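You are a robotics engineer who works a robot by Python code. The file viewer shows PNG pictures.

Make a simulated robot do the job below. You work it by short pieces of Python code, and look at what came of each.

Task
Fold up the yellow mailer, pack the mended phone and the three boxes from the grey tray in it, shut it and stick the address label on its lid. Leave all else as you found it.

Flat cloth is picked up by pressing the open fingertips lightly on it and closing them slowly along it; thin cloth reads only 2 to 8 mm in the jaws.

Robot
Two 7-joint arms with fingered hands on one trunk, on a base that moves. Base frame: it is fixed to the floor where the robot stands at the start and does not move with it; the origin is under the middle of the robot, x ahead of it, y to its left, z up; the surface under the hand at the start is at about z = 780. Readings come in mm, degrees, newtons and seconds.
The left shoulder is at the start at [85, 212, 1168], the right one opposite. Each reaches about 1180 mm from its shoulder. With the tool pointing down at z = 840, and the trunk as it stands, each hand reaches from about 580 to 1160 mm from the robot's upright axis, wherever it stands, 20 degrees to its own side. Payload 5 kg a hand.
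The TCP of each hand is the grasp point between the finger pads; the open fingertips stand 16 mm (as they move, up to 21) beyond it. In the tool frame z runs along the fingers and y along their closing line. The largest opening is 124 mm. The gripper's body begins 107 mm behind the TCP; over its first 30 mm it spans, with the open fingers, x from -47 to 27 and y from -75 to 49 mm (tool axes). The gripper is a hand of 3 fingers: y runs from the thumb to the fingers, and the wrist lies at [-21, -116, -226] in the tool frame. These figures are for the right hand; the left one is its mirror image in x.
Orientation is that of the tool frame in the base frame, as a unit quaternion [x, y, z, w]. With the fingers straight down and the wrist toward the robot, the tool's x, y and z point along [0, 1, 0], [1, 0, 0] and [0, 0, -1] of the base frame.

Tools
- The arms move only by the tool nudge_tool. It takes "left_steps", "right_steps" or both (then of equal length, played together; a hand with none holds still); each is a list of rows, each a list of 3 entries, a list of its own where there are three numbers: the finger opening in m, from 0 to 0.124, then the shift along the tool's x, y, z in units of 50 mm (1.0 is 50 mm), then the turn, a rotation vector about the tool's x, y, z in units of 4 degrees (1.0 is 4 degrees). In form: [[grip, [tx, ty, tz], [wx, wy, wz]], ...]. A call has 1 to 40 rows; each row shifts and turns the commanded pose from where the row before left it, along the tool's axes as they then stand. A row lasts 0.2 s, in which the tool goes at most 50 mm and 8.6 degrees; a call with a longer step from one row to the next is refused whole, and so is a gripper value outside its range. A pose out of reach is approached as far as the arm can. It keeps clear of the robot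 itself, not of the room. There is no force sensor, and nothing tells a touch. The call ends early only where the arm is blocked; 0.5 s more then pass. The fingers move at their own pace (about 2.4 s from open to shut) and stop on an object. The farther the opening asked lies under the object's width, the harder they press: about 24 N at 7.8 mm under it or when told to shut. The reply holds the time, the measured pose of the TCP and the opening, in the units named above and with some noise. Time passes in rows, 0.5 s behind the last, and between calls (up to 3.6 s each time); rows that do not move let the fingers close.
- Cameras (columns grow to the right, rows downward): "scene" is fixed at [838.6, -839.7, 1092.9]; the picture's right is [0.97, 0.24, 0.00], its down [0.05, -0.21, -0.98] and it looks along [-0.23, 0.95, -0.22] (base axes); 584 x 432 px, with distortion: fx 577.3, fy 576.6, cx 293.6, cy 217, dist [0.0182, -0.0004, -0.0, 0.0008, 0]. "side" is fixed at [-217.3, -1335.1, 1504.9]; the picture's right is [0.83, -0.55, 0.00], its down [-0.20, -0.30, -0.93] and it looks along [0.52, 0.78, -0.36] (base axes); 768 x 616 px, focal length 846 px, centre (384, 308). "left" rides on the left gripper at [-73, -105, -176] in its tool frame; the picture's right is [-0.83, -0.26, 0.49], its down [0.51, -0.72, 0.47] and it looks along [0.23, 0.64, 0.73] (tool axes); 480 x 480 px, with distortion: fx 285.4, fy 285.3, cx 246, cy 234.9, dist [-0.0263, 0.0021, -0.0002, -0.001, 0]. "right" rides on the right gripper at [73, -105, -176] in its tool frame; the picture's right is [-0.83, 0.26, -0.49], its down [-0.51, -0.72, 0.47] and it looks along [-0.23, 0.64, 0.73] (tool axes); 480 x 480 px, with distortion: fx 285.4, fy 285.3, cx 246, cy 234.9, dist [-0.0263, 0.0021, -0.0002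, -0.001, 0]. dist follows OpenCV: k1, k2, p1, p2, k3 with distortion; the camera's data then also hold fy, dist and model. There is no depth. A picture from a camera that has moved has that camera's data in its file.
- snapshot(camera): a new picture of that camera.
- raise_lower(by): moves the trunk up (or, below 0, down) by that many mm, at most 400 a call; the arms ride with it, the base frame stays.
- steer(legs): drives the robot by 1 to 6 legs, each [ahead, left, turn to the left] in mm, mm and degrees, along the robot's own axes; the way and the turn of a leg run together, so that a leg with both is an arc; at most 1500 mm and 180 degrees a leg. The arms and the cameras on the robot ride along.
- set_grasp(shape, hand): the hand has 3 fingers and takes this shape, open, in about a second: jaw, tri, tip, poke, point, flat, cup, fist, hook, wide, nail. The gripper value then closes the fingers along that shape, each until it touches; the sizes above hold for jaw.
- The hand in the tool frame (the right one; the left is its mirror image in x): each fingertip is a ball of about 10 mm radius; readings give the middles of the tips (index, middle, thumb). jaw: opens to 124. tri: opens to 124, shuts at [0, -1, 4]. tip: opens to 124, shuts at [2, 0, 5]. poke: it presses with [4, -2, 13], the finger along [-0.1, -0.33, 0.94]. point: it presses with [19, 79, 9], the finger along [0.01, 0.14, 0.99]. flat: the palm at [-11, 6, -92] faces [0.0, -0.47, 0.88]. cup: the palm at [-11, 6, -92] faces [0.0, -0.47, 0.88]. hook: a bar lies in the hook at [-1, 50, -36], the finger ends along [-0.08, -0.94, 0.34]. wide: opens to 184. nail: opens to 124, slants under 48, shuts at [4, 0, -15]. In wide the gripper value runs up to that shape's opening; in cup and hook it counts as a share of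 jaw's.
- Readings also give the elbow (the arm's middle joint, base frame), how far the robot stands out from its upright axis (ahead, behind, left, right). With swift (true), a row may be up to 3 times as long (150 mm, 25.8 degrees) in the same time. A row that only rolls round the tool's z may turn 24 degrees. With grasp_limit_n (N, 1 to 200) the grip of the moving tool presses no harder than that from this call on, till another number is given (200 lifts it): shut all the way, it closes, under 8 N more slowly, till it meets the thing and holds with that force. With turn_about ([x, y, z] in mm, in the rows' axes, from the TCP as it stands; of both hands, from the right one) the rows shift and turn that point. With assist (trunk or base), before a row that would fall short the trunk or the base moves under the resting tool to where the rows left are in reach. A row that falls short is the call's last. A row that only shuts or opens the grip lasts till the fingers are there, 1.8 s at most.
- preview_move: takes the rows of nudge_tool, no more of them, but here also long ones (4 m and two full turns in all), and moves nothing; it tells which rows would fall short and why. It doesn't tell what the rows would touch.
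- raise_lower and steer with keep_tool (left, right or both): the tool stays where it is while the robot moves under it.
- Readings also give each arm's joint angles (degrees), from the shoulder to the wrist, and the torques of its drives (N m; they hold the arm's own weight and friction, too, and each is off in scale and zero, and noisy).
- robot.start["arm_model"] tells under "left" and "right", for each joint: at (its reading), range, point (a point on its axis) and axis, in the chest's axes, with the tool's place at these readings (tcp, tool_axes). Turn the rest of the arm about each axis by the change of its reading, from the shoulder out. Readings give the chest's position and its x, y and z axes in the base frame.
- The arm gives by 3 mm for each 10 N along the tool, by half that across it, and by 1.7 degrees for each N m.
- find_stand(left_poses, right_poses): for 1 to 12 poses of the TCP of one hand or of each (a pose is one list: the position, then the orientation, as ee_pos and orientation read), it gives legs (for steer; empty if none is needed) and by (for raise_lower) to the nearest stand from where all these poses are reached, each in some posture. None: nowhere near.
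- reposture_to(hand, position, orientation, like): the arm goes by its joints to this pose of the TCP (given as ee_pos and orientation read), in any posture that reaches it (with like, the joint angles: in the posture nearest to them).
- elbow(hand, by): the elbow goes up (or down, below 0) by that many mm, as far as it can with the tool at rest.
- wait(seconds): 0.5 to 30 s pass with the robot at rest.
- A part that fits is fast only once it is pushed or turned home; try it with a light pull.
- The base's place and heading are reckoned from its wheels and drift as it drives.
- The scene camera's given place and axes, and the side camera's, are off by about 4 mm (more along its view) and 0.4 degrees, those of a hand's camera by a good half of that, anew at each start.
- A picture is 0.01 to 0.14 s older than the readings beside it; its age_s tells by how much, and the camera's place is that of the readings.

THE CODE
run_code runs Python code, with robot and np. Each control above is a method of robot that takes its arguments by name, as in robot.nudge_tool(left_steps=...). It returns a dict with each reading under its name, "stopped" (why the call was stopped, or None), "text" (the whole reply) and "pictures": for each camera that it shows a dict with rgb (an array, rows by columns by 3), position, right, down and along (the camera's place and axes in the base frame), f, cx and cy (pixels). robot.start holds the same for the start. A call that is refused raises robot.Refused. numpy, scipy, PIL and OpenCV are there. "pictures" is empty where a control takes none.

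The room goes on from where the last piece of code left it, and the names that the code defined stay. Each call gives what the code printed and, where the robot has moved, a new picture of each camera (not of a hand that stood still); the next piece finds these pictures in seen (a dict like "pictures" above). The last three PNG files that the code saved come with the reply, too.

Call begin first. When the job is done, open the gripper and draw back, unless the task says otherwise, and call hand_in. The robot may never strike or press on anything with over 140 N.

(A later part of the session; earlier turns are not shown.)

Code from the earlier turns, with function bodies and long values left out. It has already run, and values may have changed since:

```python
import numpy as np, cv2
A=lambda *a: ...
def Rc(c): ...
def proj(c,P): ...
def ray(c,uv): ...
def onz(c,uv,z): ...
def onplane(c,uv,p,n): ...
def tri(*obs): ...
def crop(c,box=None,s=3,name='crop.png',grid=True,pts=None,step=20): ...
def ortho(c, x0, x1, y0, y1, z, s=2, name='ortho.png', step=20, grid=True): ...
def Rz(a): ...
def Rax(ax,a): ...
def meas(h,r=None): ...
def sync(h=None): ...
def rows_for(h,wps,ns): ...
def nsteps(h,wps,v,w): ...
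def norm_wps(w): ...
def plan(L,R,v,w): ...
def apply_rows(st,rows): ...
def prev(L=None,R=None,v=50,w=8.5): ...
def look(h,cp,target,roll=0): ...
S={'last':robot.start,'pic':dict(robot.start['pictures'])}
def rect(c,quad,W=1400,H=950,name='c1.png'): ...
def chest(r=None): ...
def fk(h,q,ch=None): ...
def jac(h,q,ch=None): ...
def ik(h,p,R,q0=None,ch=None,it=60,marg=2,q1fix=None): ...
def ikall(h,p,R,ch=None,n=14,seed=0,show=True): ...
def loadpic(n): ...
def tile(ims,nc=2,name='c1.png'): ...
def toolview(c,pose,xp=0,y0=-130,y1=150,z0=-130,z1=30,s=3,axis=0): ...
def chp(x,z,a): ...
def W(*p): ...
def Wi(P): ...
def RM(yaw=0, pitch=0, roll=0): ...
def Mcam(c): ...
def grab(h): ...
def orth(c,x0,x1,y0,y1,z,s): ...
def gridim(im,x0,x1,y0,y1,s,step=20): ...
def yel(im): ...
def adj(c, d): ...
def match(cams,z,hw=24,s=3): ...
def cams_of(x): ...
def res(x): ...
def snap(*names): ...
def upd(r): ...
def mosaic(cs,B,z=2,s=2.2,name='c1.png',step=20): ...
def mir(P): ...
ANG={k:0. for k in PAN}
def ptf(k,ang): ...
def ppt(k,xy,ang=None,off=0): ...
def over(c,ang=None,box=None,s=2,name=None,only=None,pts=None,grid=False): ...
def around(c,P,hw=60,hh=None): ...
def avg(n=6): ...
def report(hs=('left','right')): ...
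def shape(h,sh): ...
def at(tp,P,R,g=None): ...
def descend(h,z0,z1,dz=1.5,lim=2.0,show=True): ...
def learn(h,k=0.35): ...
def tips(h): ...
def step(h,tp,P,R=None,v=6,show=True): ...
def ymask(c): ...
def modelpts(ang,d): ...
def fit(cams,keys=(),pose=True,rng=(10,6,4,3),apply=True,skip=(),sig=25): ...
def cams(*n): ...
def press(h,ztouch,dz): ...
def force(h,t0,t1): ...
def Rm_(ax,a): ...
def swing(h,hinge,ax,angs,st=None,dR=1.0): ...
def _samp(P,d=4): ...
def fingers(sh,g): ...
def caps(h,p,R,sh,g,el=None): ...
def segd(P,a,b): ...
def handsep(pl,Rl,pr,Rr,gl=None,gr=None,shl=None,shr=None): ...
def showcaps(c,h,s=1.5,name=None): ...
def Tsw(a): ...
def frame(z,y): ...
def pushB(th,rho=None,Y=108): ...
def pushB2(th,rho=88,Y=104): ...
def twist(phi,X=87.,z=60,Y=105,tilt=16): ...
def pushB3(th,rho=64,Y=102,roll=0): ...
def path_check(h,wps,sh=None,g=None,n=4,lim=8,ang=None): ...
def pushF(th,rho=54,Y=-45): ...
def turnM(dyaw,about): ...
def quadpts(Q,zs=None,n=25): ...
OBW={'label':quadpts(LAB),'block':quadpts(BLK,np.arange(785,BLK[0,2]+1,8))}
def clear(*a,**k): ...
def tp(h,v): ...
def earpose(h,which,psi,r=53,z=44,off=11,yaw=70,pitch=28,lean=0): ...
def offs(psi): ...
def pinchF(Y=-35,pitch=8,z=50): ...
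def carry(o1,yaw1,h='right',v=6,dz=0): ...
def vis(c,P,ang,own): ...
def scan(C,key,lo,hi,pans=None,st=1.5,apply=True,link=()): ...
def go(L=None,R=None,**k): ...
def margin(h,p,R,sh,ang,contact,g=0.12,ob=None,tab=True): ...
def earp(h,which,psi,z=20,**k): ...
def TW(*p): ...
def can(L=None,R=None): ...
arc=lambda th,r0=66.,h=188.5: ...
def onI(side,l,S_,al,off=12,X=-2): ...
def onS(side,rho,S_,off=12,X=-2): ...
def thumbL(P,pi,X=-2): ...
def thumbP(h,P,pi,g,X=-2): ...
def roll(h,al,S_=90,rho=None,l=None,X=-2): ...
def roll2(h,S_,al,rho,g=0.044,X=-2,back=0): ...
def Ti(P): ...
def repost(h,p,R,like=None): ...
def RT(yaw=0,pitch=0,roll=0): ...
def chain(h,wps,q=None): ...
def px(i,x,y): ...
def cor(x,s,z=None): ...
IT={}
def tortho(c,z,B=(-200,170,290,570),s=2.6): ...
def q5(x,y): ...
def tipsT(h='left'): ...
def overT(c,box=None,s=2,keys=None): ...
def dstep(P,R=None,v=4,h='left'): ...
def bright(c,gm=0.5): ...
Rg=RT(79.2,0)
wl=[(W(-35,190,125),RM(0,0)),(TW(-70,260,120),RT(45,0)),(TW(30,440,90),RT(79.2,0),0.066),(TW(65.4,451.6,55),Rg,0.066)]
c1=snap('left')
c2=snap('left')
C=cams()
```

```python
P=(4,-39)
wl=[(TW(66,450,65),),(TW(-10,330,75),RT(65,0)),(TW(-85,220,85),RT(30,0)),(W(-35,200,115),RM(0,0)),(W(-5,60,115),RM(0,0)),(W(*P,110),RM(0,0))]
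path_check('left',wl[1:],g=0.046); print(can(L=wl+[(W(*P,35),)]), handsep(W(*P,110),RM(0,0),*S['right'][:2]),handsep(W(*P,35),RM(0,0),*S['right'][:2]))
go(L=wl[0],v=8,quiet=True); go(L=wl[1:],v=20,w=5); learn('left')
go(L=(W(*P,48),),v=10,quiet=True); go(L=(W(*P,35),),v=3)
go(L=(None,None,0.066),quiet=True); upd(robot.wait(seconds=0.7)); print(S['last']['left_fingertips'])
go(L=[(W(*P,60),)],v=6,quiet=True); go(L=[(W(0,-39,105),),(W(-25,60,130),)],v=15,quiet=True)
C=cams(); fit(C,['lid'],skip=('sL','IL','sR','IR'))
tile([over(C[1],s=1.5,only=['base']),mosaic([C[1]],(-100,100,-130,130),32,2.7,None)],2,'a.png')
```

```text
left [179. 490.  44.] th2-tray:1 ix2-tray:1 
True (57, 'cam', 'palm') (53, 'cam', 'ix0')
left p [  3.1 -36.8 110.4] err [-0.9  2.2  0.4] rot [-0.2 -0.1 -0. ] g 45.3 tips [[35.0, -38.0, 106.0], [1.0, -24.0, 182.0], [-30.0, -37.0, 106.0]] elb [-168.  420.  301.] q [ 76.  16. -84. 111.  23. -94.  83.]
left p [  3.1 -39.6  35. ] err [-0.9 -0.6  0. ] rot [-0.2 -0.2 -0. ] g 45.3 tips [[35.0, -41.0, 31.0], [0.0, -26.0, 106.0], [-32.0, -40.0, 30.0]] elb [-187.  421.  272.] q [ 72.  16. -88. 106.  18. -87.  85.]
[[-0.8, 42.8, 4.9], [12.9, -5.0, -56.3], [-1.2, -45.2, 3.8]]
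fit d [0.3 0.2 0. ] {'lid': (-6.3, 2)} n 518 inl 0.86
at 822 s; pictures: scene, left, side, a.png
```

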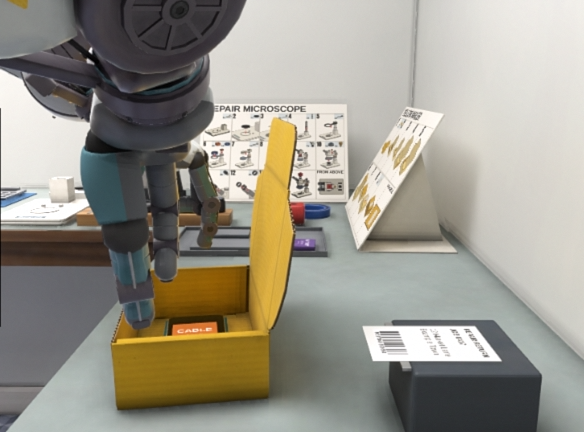

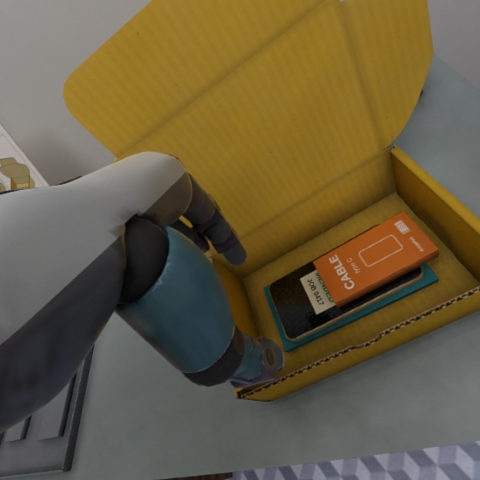

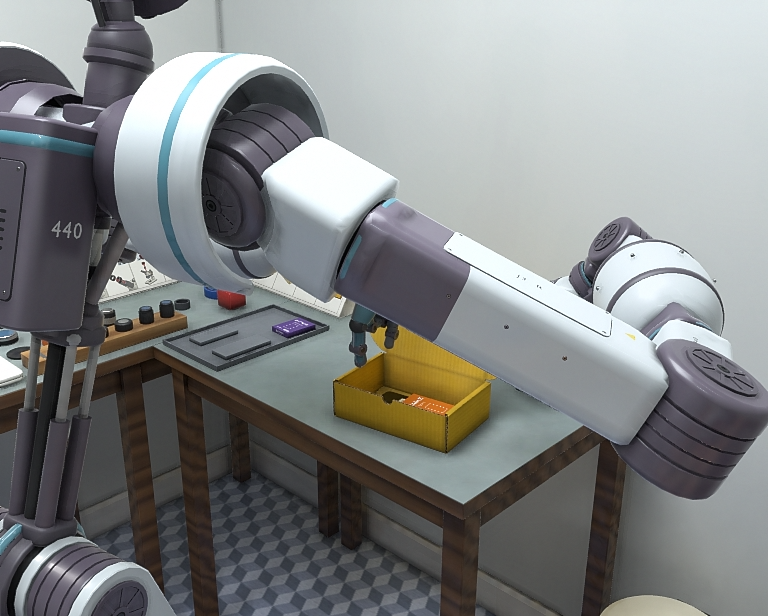

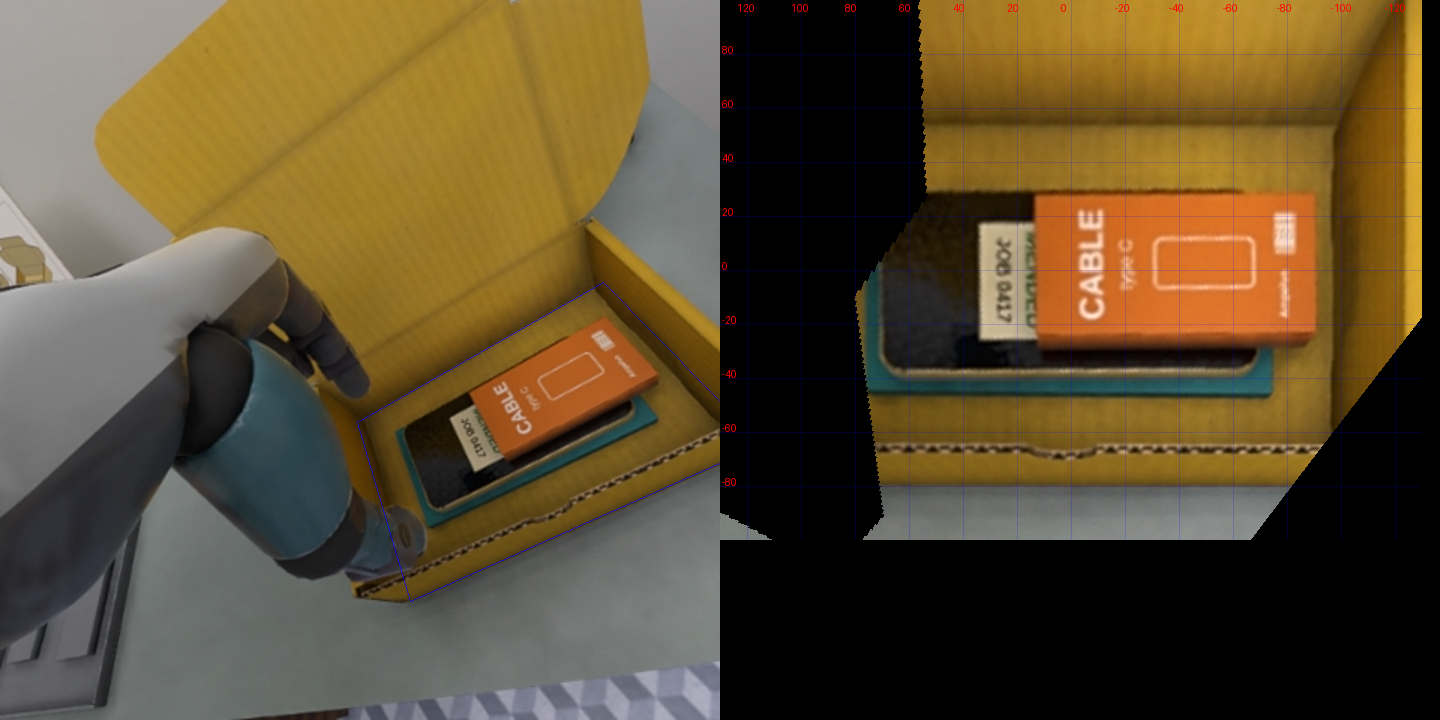

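```python
IT.pop('cable'); Rg=RT(87.9,0)
wl=[(W(-35,190,125),RM(0,0)),(TW(-70,260,120),RT(45,0)),(TW(50,360,90),Rg,0.068),(TW(71.7,367.5,50),Rg,0.068)]
print(can(L=wl)); go(L=wl[:3],v=30,w=6,quiet=True); learn('left'); go(L=wl[3],v=15,quiet=True); print(tipsT())
for P in ((71.7,367.5,30),(71.7,367.5,22.5),(71.9,373,21.5),(72.1,379,20),(72,375.5,18.3)): dstep(P,v=4 if P[2]>25 else 2)
c1=snap('left')
go(L=(None,None,0.0),quiet=True,grasp_limit_n=10); upd(robot.wait(seconds=1)); print(S['last']['left_fingertips'],S['last']['left_grip_width']); report(['left'])
dstep((72,375.5,32),v=2); print(S['last']['left_fingertips'],S['last']['left_grip_width'])
upd(robot.wait(seconds=1)); print(S['last']['left_fingertips'],S['last']['left_grip_width'])
C=cams(); tile([overT(bright(c1,.7),(120,150,400,430),3.2),overT(bright(C[1],.7),(120,150,400,430),3.2),crop(C[0],(250,190,350,270),9,None,False)],2,'a.png')
```

```text
True
[[ 73.7 411.   46.2]
 [ 58.2 363.7 107.3]
 [ 70.9 323.8  47.3]]
[ 71.7 367.5  30. ] err [-1.  -0.3  1. ] tips [[73.3, 409.9, 26.1], [70.4, 322.6, 27.4]] dF [0.3 0.5 1. ]
[ 71.7 367.5  22.5] err [-0.1 -1.   0.5] tips [[74.1, 409.2, 18.0], [69.6, 323.0, 18.7]] dF [1.7 1.7 3.8]
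[ 71.9 373.   21.5] err [-0.4 -0.8 -0.8] tips [[74.1, 414.9, 15.8], [70.1, 325.0, 16.4]] dF [-1.  -0.1 -3.1]
[ 72.1 379.   20. ] err [-2.4 -0.5  2. ] tips [[72.3, 421.3, 17.2], [68.2, 332.5, 17.5]] dF [-0.9 -1.8  0.1]
[ 72.  375.5  18.3] err [-0.4 -1.9  0.6] tips [[73.4, 417.5, 14.5], [69.1, 328.8, 14.2]] dF [ 1.  -0.7  2.9]
[[-0.4, 36.6, 5.1], [13.0, -4.9, -66.2], [0.1, -36.3, 4.0]] 51.2
left p [194.8 439.4  20. ] err [-1.1 -1.1  1.7] rot [ 0.3  0.  -0.1] g 51.2 tips [[203.0, 475.0, 15.0], [181.0, 437.0, 86.0], [187.0, 404.0, 16.0]] elb [-228.  552.  317.] q [ 73.  34. -70.  76.  29. -97. 112.]
[ 72.  375.5  32. ] err [-1.2 -1.2  0.4] tips [[71.7, 410.3, 26.8], [69.2, 338.1, 28.3]] dF [-1.4 -1.  -1. ]
[[0.5, 36.0, 5.7], [13.2, -3.7, -70.1], [0.1, -36.3, 4.0]] 50.9
[[0.5, 36.0, 5.7], [13.2, -3.7, -70.1], [0.1, -36.3, 4.0]] 50.9
at 838 s; pictures: scene, left, side, a.png
```

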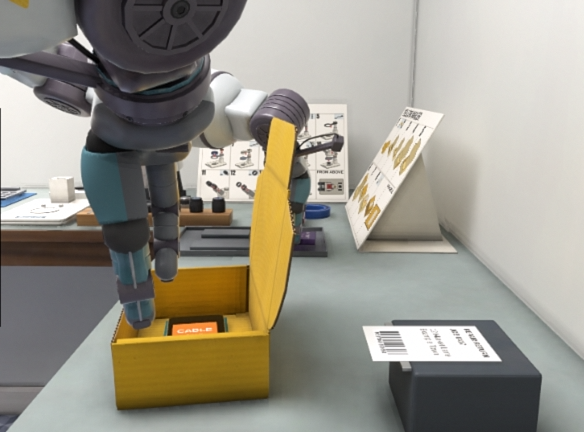

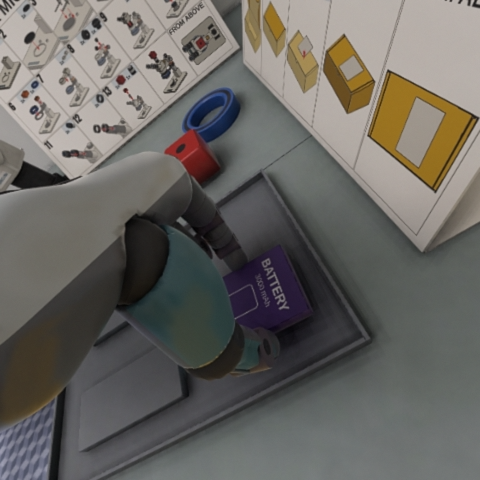

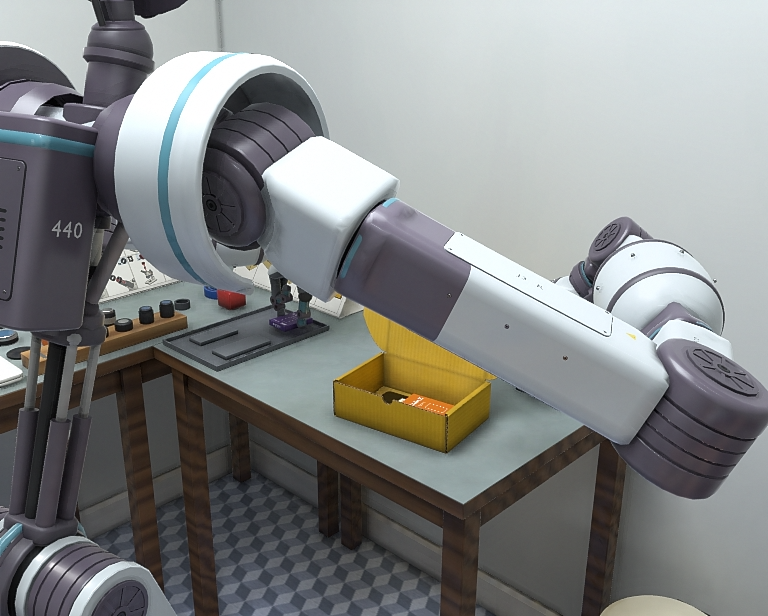

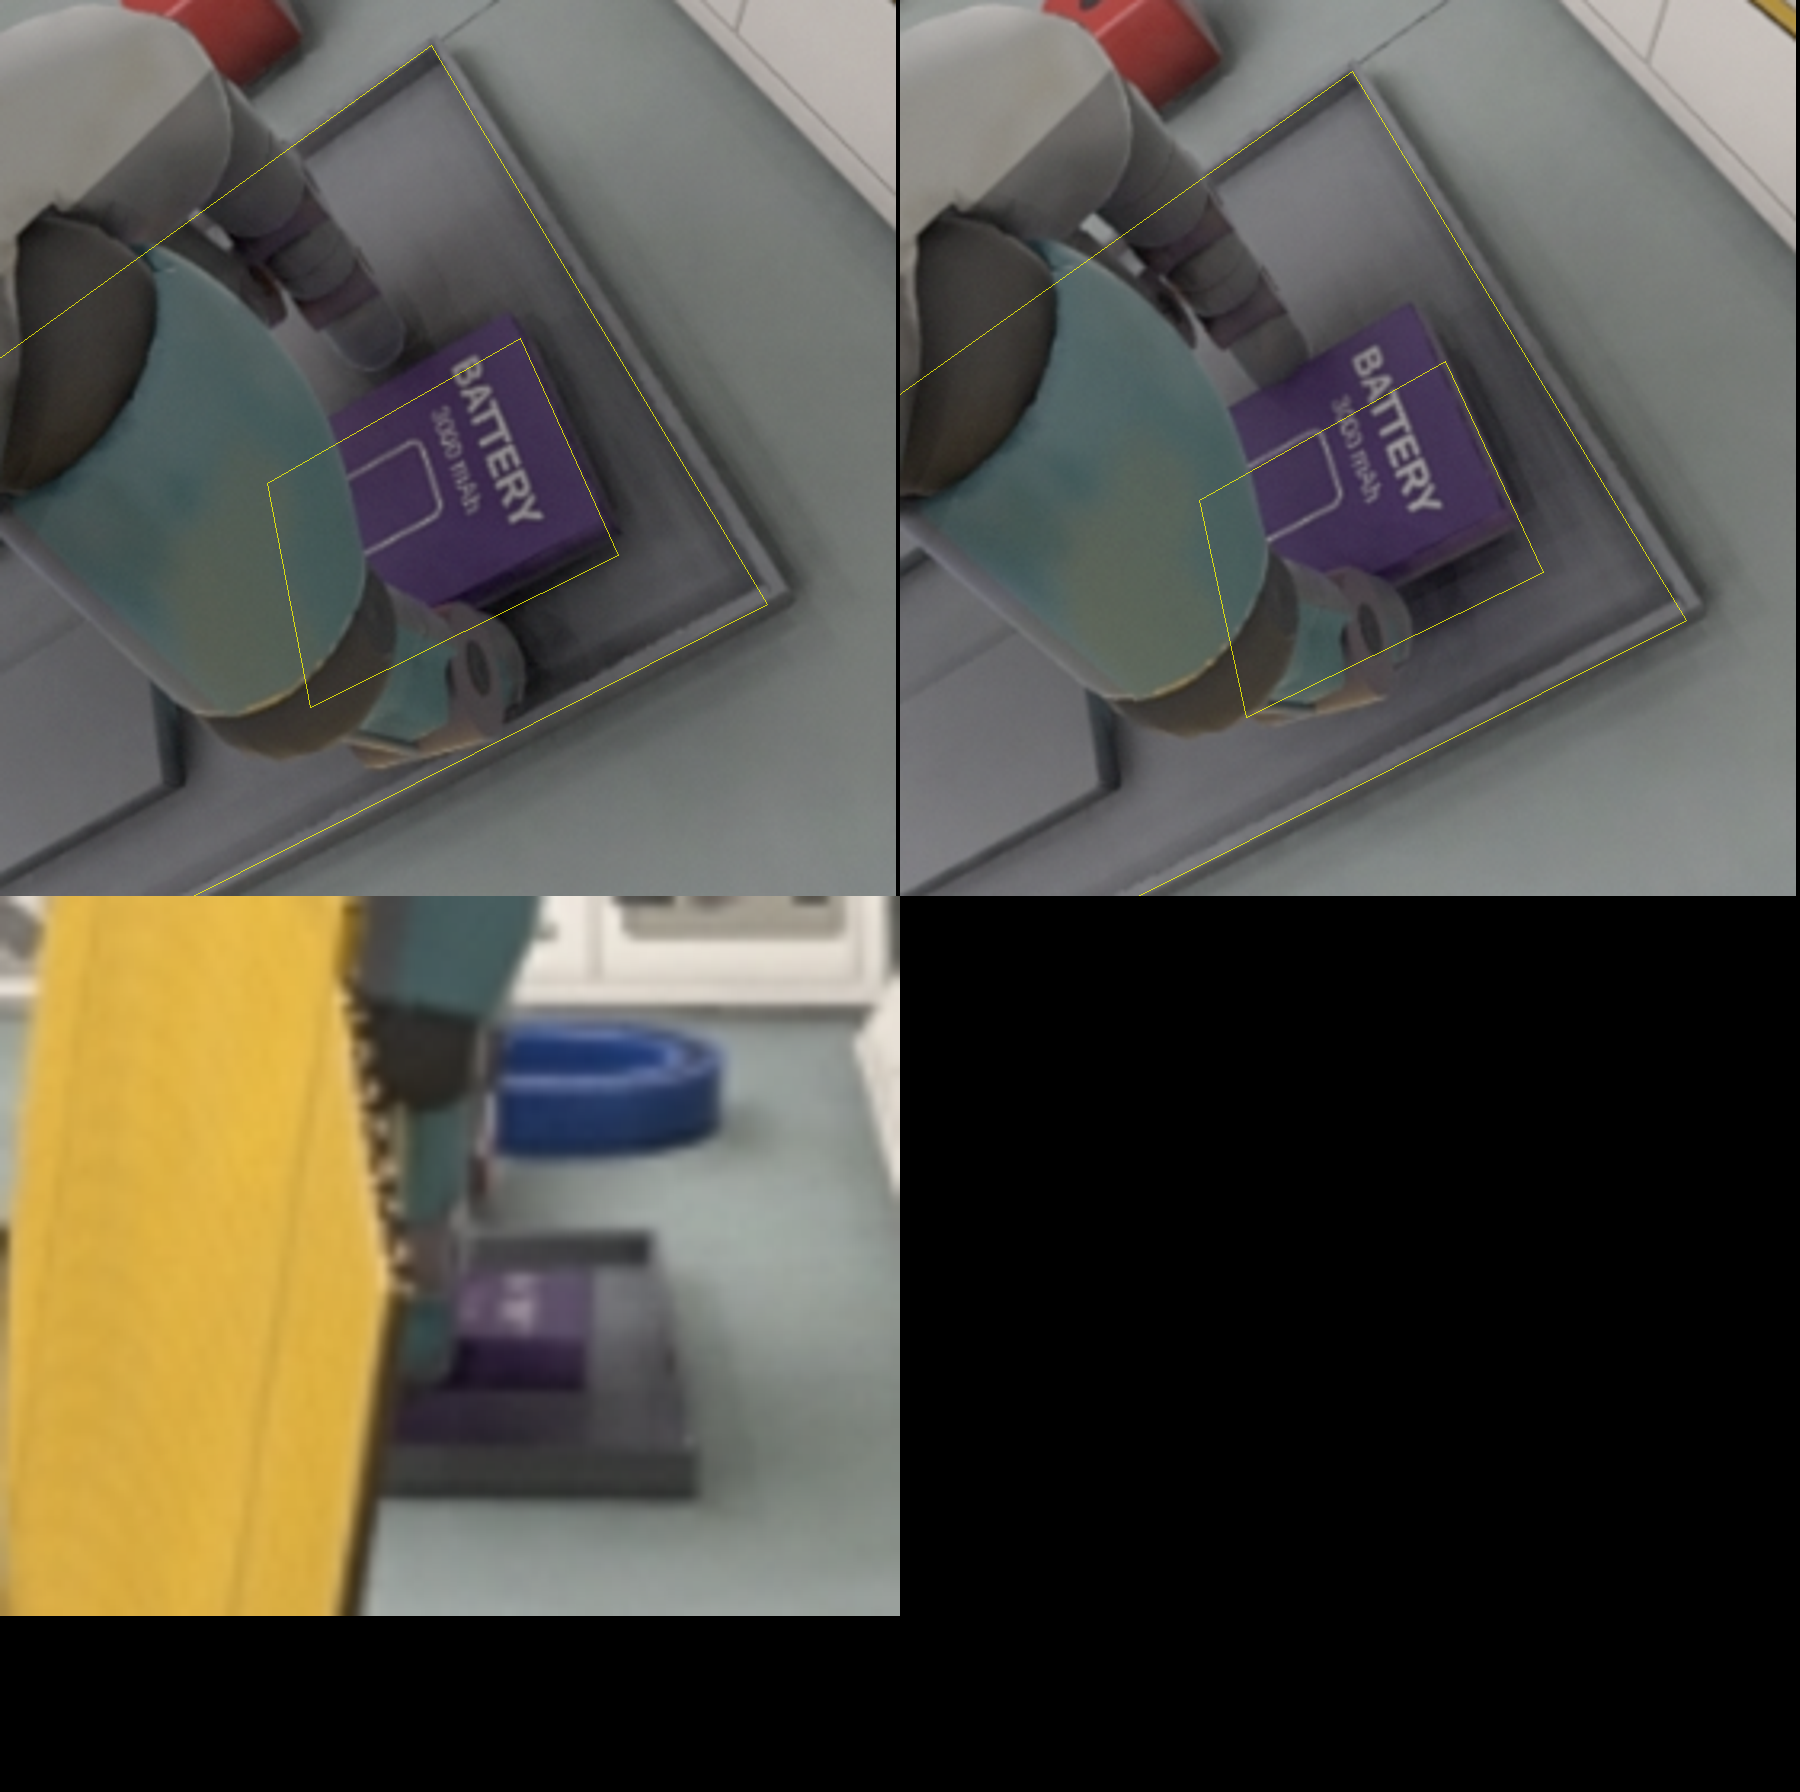

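```python
csheet=C[1]
P=(3,55.5)
wl=[(TW(72,375,60),),(TW(-10,300,65),RT(65,0)),(TW(-85,220,85),RT(30,0)),(W(-35,200,115),RM(0,0)),(W(*P,110),RM(0,0))]
print(can(L=wl+[(W(*P,35),)]))
go(L=wl[0],v=6,quiet=True); go(L=wl[1:],v=16,w=4); learn('left')
go(L=(W(*P,48),),v=10,quiet=True); go(L=(W(*P,35.5),),v=3)
go(L=(None,None,0.070),quiet=True); upd(robot.wait(seconds=0.7)); print(S['last']['left_fingertips'])
go(L=[(W(*P,60),)],v=6,quiet=True); go(L=[(W(0,55,105),),(W(-20,110,130),)],v=15,quiet=True)
C=cams(); fit(C,['lid'],skip=('sL','IL','sR','IR'))
tile([over(C[1],s=1.5,only=['base']),mosaic([C[1]],(-100,100,-130,130),30,2.7,None),crop(csheet,(230,0,480,260),2.8,None,False)],2,'a.png')
```

```text
True
left p [  2.4  54.2 109.6] err [-0.6 -1.3 -0.4] rot [0.2 0.1 0.3] g 51.2 tips [[38.0, 55.0, 104.0], [-0.0, 67.0, 180.0], [-34.0, 54.0, 106.0]] elb [-202.  510.  316.] q [ 75.  28. -84. 118.  24. -90.  81.]
left p [ 3.1 56.4 33.8] err [ 0.1  0.9 -1.7] rot [0.1 0.1 0. ] g 51.2 tips [[39.0, 57.0, 28.0], [1.0, 70.0, 104.0], [-33.0, 56.0, 30.0]] elb [-217.  504.  285.] q [ 71.  28. -87. 113.  18. -84.  82.]
[[0.1, 45.6, 4.4], [13.6, -3.9, -57.2], [0.1, -46.3, 4.5]]
fit d [-0.2  0.5  0.1] {'lid': (-6.4, 2)} n 461 inl 0.87
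at 856 s; pictures: scene, left, side, a.png
```

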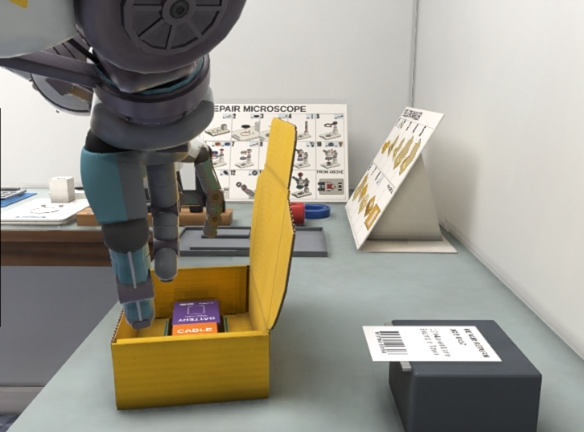

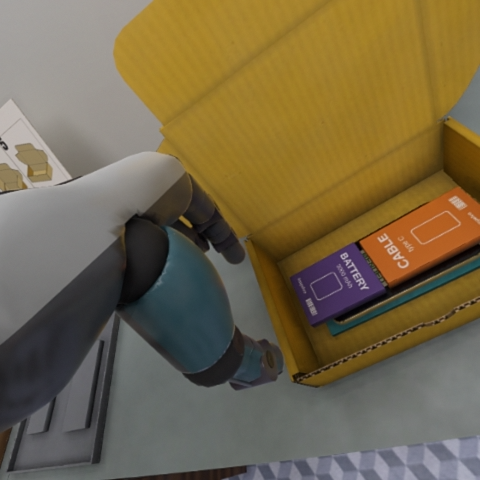

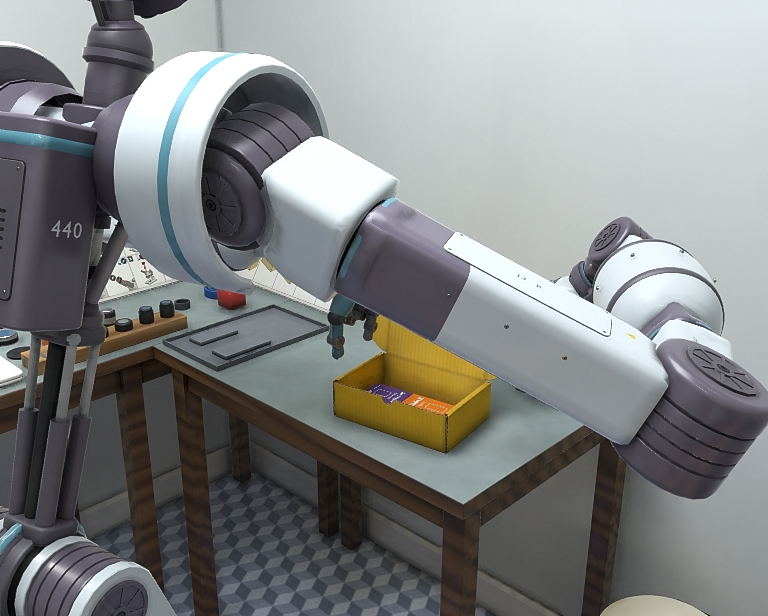

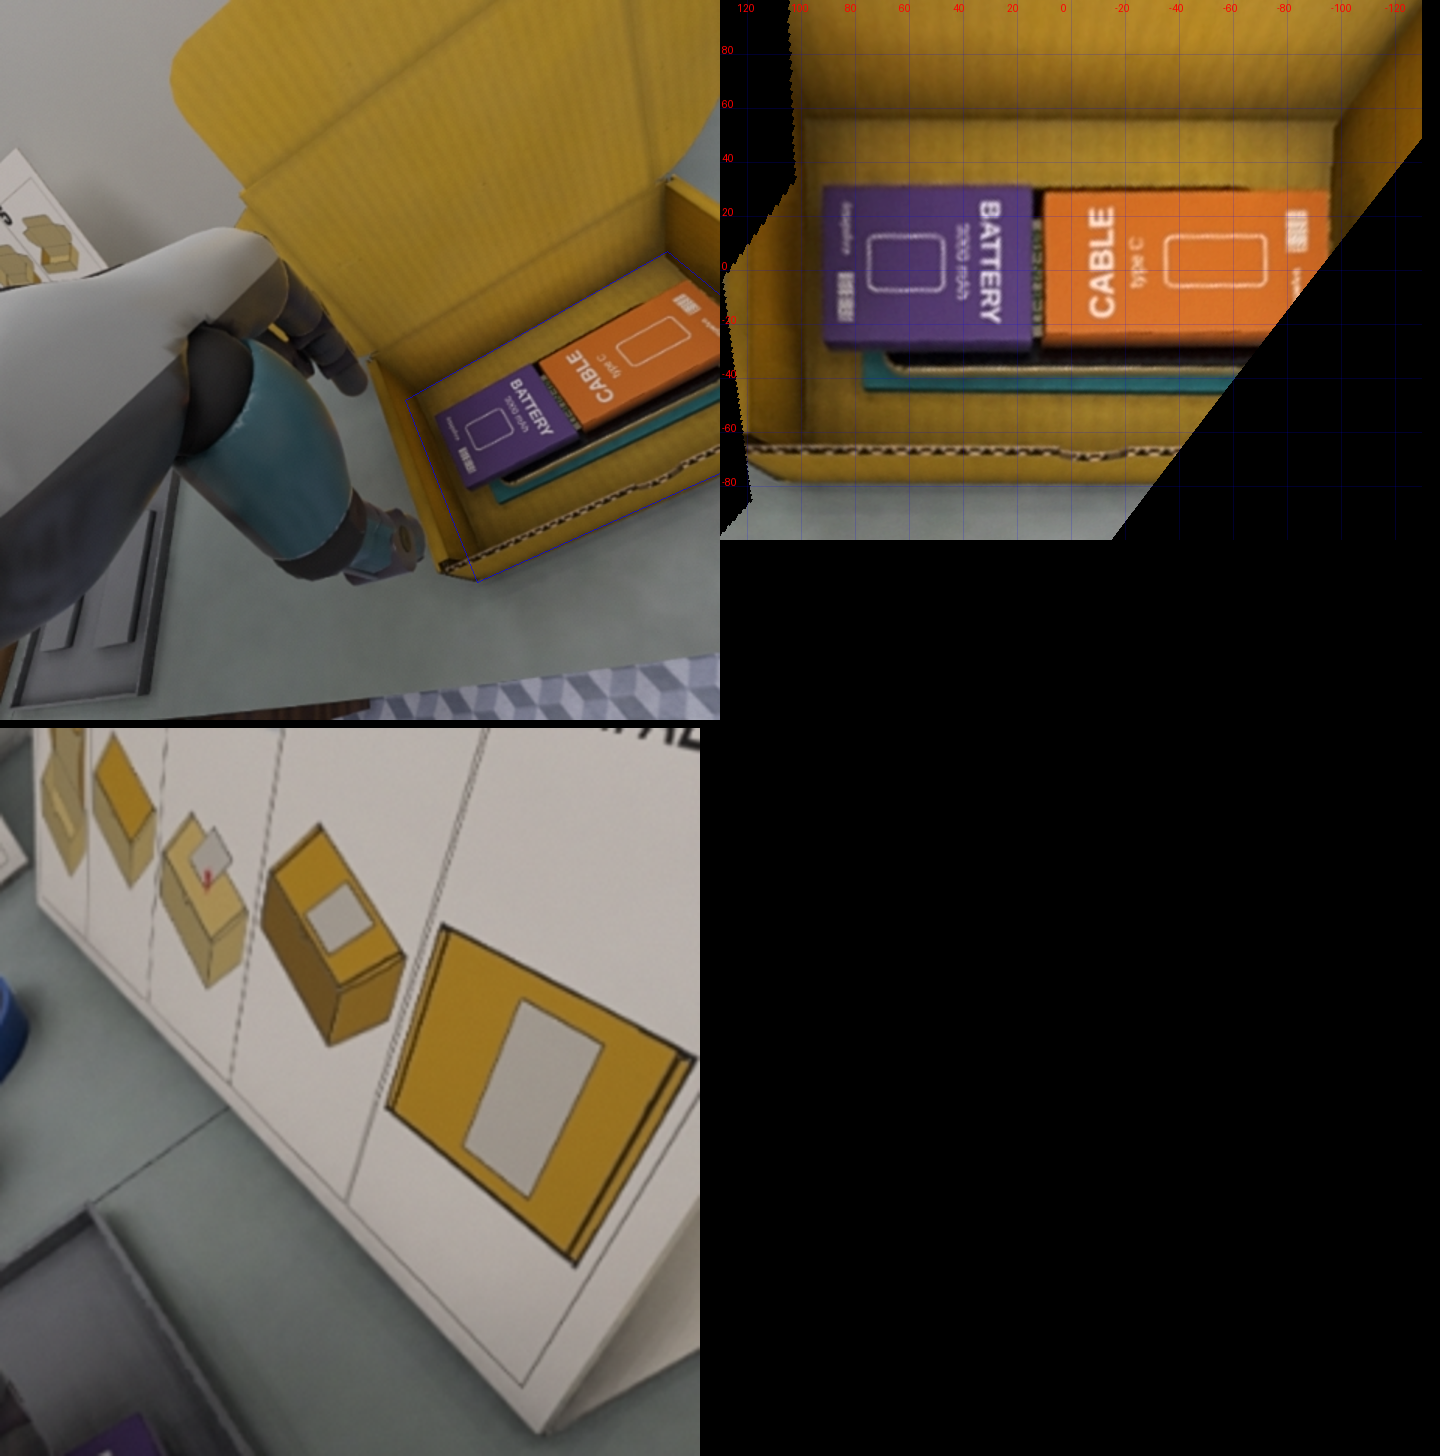

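```python
def onD(side,s,h,th,lid=4,off=13):
    sg=1 if side=='L' else -1; return ppt('D'+side,(143+s,sg*(104.5+h)),dict(ANG,lid=lid,**{'D'+side:th}),-off)
def pokeP(h,P,yaw,pi):
    sg=1 if h=='left' else -1
    return at(A(-5*sg,1,4),P,RM(-yaw*sg,pi),0.0)
def Dpath(h,ths,lids,s=58,hh=44):
    side='L' if h=='left' else 'R'
    return [pokeP(h,onD(side,s,hh,t,l),np.interp(t,[0,90],[102,80]),50) for t,l in zip(ths,lids)]
TH=(-12,0,15,30,45,60,75,88,97); LD=(-6.4,-6.4,0,4,4,4,4,2,0)
dp=Dpath('left',TH,LD)
app=[(W(-30,240,170),RM(-40,20)),(W(40,260,165),RM(-85,40)),(dp[0][0]+W(0,50,15)-W(0,0,0),dp[0][1])]
chain('left',app+dp); print(can(L=app+dp))
for t,l,w in zip(TH,LD,dp): clear('left',w[0],w[1],'poke',0,{'DL':max(t,0),'lid':l},extra=EX0 if 'EX0' in globals() else {n:Wi(P) for n,P in OBW.items()})
hr=[(W(-50,-170,170),RM(45,4),0.006),(W(-5,-45,140),RM(8,0),0.006),(W(5,-40,75),RM(8,0),0.006)]
path_check('right',hr); print(can(R=hr)); clear('right',W(5,-40,47),RM(8,0),'jaw',0.006,{'lid':4})
print([handsep(w[0],w[1],W(5,-40,47),RM(8,0),0,.006,'poke','jaw')[0] for w in dp])
```

```text
tcpT [-114.  137.  170.] q [ 79.  68. -88. 130.  28. -28.  46.] 0 elb [ -84.  289. 1226.] wristT [-266.  247.  343.]
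 tcpT [-49. 170. 165.] q [ 118.   46. -143.   92.   29.   53.   42.] 0 elb [ 105.  272. 1357.] wristT [-91. 401. 264.]
 tcpT [ 35. 122. 141.] q [ 103.   27. -137.   60.   29.   82.   47.] 0 elb [ 241.  194. 1267.] wristT [ 62. 369. 197.]
 tcpT [ 44.  73. 126.] q [ 102.   24. -136.   60.   30.   79.   46.] 0 elb [ 260.  176. 1255.] wristT [ 71. 320. 182.]
 tcpT [ 35.  75. 127.] q [ 103.   25. -136.   63.   30.   78.   46.] 0 elb [ 254.  182. 1261.] wristT [ 62. 322. 183.]
 tcpT [ 16.  74. 130.] q [ 104.   29. -136.   70.   31.   72.   43.] 0 elb [ 230.  204. 1273.] wristT [ 28. 322. 186.]
 tcpT [  1.  70. 129.] q [ 105.   32. -135.   77.   33.   66.   40.] 0 elb [ 208.  220. 1279.] wristT [ -4. 318. 186.]
 tcpT [-10.  64. 129.] q [ 105.   35. -135.   82.   35.   61.   37.] 0 elb [ 190.  231. 1281.] wristT [-30. 311. 186.]
 tcpT [-18.  55. 129.] q [ 105.   37. -133.   86.   37.   56.   34.] 0 elb [ 174.  240. 1280.] wristT [-55. 301. 185.]
 tcpT [-24.  45. 129.] q [ 104.   39. -132.   91.   40.   51.   31.] 0 elb [ 159.  247. 1275.] wristT [-76. 288. 185.]
 tcpT [-25.  35. 130.] q [ 103.   40. -130.   94.   43.   46.   27.] 0 elb [ 149.  252. 1270.] wristT [-91. 275. 187.]
 tcpT [-23.  29. 132.] q [ 102.   40. -129.   94.   43.   45.   27.] 0 elb [ 150.  251. 1268.] wristT [-91. 268. 188.]
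True
left [113. 147. 126.] ix0-DL:6 ix1-DL:7 ix2-DL:10 
left [104. 151. 127.] ix0-DL:1 ix1-DL:-1 ix2-DL:1 md0-DL:11 md1-DL:12 
left [ 86. 153. 130.] ix0-DL:9 ix1-DL:4 ix2-DL:3 
left [ 70. 152. 129.] ix1-DL:7 ix2-DL:3 
left [ 59. 148. 129.] ix1-DL:9 ix2-DL:3 
left [ 49. 142. 129.] ix1-DL:10 ix2-DL:3 
left [ 41. 133. 129.] ix1-DL:12 ix2-DL:3 md0-DL:13 md1-DL:14 
left [ 38. 124. 130.] ix1-DL:12 ix2-DL:3 md0-DL:10 md1-DL:11 
left [ 39. 117. 132.] ix1-DL:13 ix2-DL:3 md0-DL:7 md1-DL:8 
True
right [  5. -40.  47.] palm-lid:8 palm-lid:5 md0-lid:10 md1-lid:13 
[152, 152, 149, 145, 140, 133, 123, 114, 107]
at 856 s; pictures: scene, side
```

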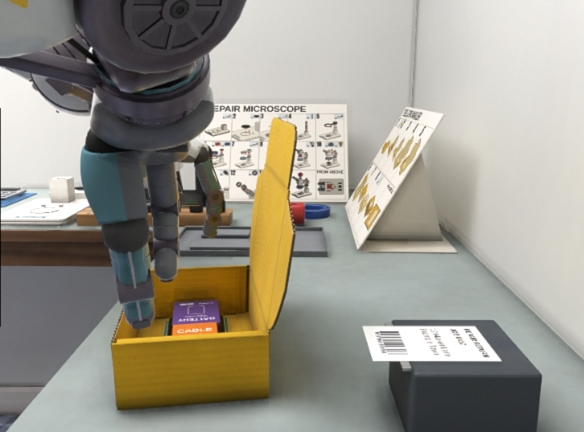

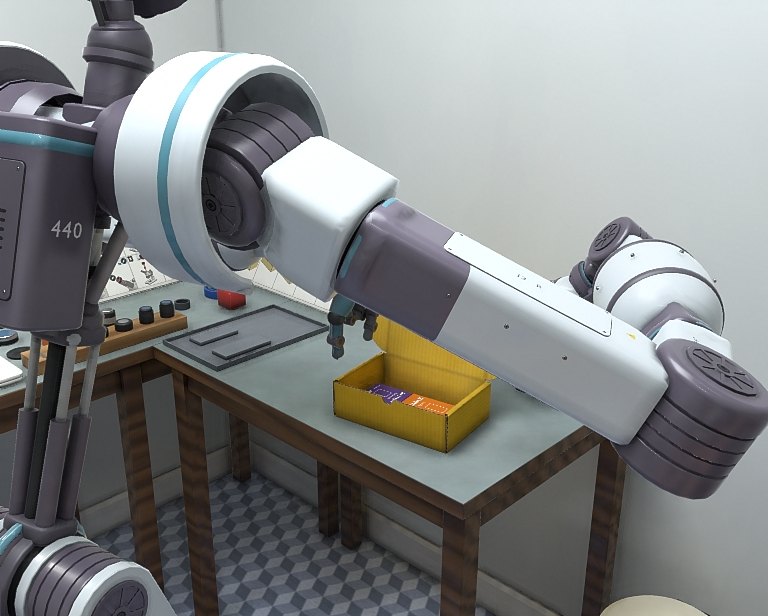

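```python
def pokeP(h,P,yaw,pi):
    sg=1 if h=='left' else -1
    return at(A(-5*sg,1,4),P,RM(-yaw*sg,pi),None)
def Dpath(h,ths,lids,s=104,hh=44):
    side='L' if h=='left' else 'R'
    return [pokeP(h,onD(side,s,hh,t,l,12),np.interp(t,[0,90],[8,0]),np.interp(t,[0,30,90],[-6,0,24])) for t,l in zip(ths,lids)]
TH=(-14,0,15,30,45,60,75,88,97); LD=(-6.4,-6.4,2,7,7,7,6,4,2)
dp=Dpath('left',TH,LD)
app=[(W(-20,200,200),RM(0,0)),(dp[0][0]+W(-40,25,65)-W(0,0,0),dp[0][1]),(dp[0][0]+W(0,8,60)-W(0,0,0),dp[0][1])]
chain('left',app+dp); print(can(L=app+dp))
for t,l,w in zip(TH,LD,dp): clear('left',w[0],w[1],'poke',0,{'DL':max(t,0),'lid':l},extra={n:Wi(P) for n,P in OBW.items()})
path_check('left',app+dp[:1],sh='poke')
print([handsep(w[0],w[1],W(6,-40,47),RM(8,0),0,.006,'poke','jaw')[0] for w in dp])
```

```text
tcpT [-96. 100. 200.] q [ 80.  47. -77. 132.  35. -87.  75.] 0 elb [  71.  256. 1168.] wristT [-214.   99.  426.]
 tcpT [  2.  92. 238.] q [ 87.  40. -74. 115.  50. -82.  59.] 0 elb [ 141.  240. 1199.] wristT [-91. 109. 475.]
 tcpT [ 44.  83. 233.] q [ 88.  36. -75. 108.  50. -81.  57.] 0 elb [ 172.  224. 1197.] wristT [-48. 100. 470.]
 tcpT [ 46.  75. 173.] q [ 84.  35. -77. 106.  45. -77.  58.] 0 elb [ 170.  215. 1169.] wristT [-47.  92. 410.]
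 tcpT [ 35.  77. 175.] q [ 84.  36. -77. 108.  45. -77.  59.] 0 elb [ 162.  219. 1170.] wristT [-58.  94. 412.]
 tcpT [  8.  74. 178.] q [ 83.  38. -78. 114.  41. -79.  64.] 0 elb [ 144.  227. 1165.] wristT [-97.  88. 410.]
 tcpT [-13.  68. 177.] q [ 81.  40. -78. 119.  36. -80.  68.] 0 elb [ 131.  230. 1159.] wristT [-130.   79.  403.]
 tcpT [-23.  62. 176.] q [ 79.  40. -80. 123.  27. -81.  73.] 0 elb [ 121.  230. 1148.] wristT [-163.   67.  388.]
 tcpT [-31.  53. 175.] q [ 77.  40. -81. 126.  17. -82.  78.] 0 elb [ 115.  226. 1134.] wristT [-193.   52.  372.]
 tcpT [-36.  43. 175.] q [ 75.  39. -83. 128.   8. -84.  81.] 0 elb [ 115.  219. 1119.] wristT [-217.   34.  354.]
 tcpT [-35.  33. 176.] q [ 74.  38. -85. 129.  -0. -86.  84.] 0 elb [ 119.  210. 1106.] wristT [-231.   18.  338.]
 tcpT [-32.  27. 178.] q [ 74.  37. -85. 128.  -2. -87.  84.] 0 elb [ 126.  206. 1103.] wristT [-230.   11.  337.]
True
left [115. 149. 173.] th1-DL:5 th2-DL:6 ix2-DL:12 
left [105. 154. 175.] th1-DL:10 th2-DL:11 ix1-DL:6 ix2-DL:2 
left [ 78. 155. 178.] th1-DL:11 th2-DL:12 ix1-DL:7 ix2-DL:2 
left [ 57. 154. 177.] th1-DL:12 th2-DL:13 ix1-DL:7 ix2-DL:2 
left [ 45. 149. 176.] th1-DL:12 th2-DL:13 ix1-DL:4 ix2-DL:2 
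left [ 35. 142. 175.] th1-DL:11 th2-DL:12 ix1-DL:1 ix2-DL:2 
left [ 29. 133. 175.] th1-DL:11 th2-DL:12 ix1-DL:-1 ix2-DL:1 
left [ 28. 123. 176.] th1-DL:13 th2-DL:14 ix1-DL:-1 ix2-DL:1 
left [ 30. 116. 178.] ix1-DL:-1 ix2-DL:1 
   left [115. 149. 173.] th1-DL:4 th2-DL:5 
[153, 152, 134, 113, 90, 68, 47, 30, 26]
at 856 s; pictures: scene, side
```

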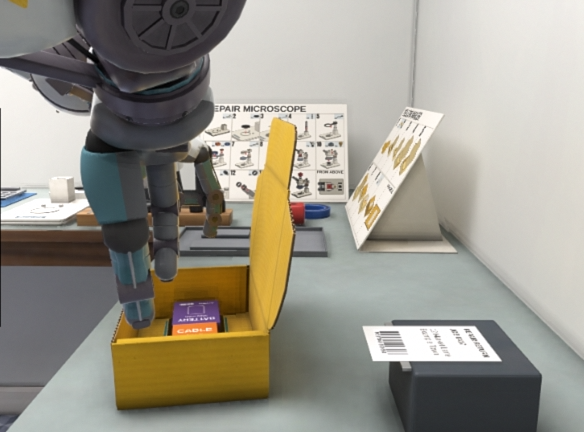

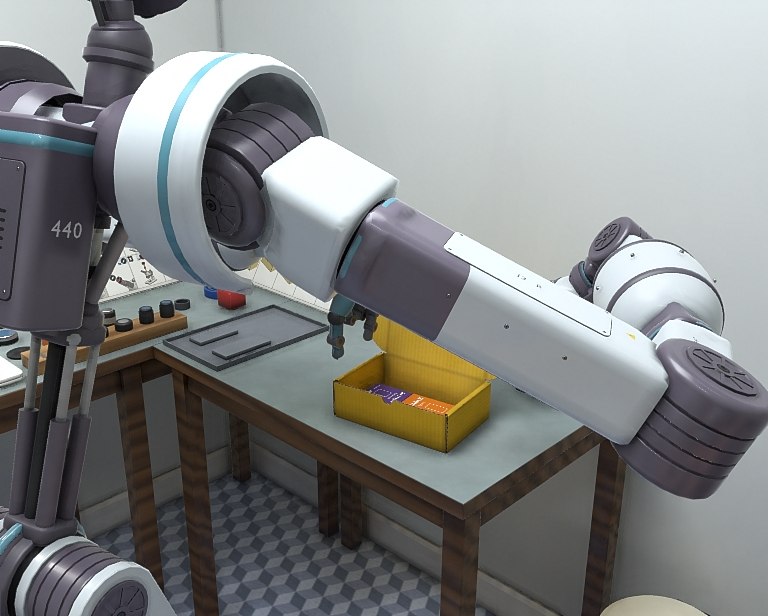

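```python
def Dpath(h,ths,lids,s=105,hh=44):
    side='L' if h=='left' else 'R'
    return [pokeP(h,onD(side,s,hh,t,l,12),np.interp(t,[0,90],[8,22]),np.interp(t,[0,30,90],[-6,0,24])) for t,l in zip(ths,lids)]
dp=Dpath('left',TH,LD)
for t,l,w in list(zip(TH,LD,dp))[4:]: clear('left',w[0],w[1],'poke',0,{'DL':max(t,0),'lid':l})
print([handsep(w[0],w[1],W(6,-48,47),RM(8,0),0,.006,'poke','jaw')[0] for w in dp])
go(L=app[0],v=25,quiet=True,grasp_limit_n=200); shape('left','poke'); print(S['last']['left_fingertips'])
hr=[(W(-50,-170,170),RM(45,4),0.006),(W(-5,-50,140),RM(8,0),0.006),(W(5,-48,80),RM(8,0),0.006)]
go(R=hr,v=20,w=6,quiet=True,grasp_limit_n=200); learn('right')
press('right',50,5)
go(L=app[1:],v=25,quiet=True); learn('left'); go(L=dp[0],v=10)
C=cams(); fit(C,['lid'],skip=('sL','IL','sR','IR'))
tile([over(c,s=1.5) for c in C],2,'a.png')
```

```text
left [ 46. 149. 177.] th1-DL:13 th2-DL:14 ix1-DL:3 ix2-DL:2 
left [ 36. 142. 176.] palm-T:13 th1-DL:13 th2-DL:14 ix1-DL:0 ix2-DL:2 
left [ 31. 133. 176.] ix1-DL:-0 ix2-DL:1 
left [ 30. 124. 177.] ix1-DL:0 ix2-DL:1 
left [ 32. 117. 179.] ix1-DL:1 ix2-DL:2 
[160, 158, 141, 125, 111, 101, 95, 92, 87]
[[-3.2, 6.6, 6.2], [12.8, -4.6, -50.0], [-13.7, -0.8, -44.9]]
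right p [  4.9 -48.9  49.5] err [-0.4 -0.2  4.5] rot [-0.  -0.1 -0. ] g 7.1 tips [[15.0, -40.0, 44.0], [19.0, -62.0, 44.0], [-8.0, -51.0, 47.0]] elb [-390. -413.  179.] q [ 30.  40. -34. 123.  16. -78.  43.]
 force~ [-0.2  0.  10.7] [[7.5, 11.5, 5.3], [-14.7, 12.3, 5.1], [-0.2, -13.1, 2.9]]
left p [116.  149.5 173.1] err [ 0.6  0.2 -1.2] rot [ 0.2 -0.2  0. ] g 0.0 tips [[116.0, 146.0, 170.0], [119.0, 162.0, 231.0], [114.0, 140.0, 223.0]] elb [-193.  566.  387.] q [ 84.  35. -77. 106.  45. -77.  58.]
fit d [ 1.   1.1 -0.1] {'lid': (-5.6, 0)} n 495 inl 0.87
at 870 s; pictures: scene, right, left, side, a.png
```

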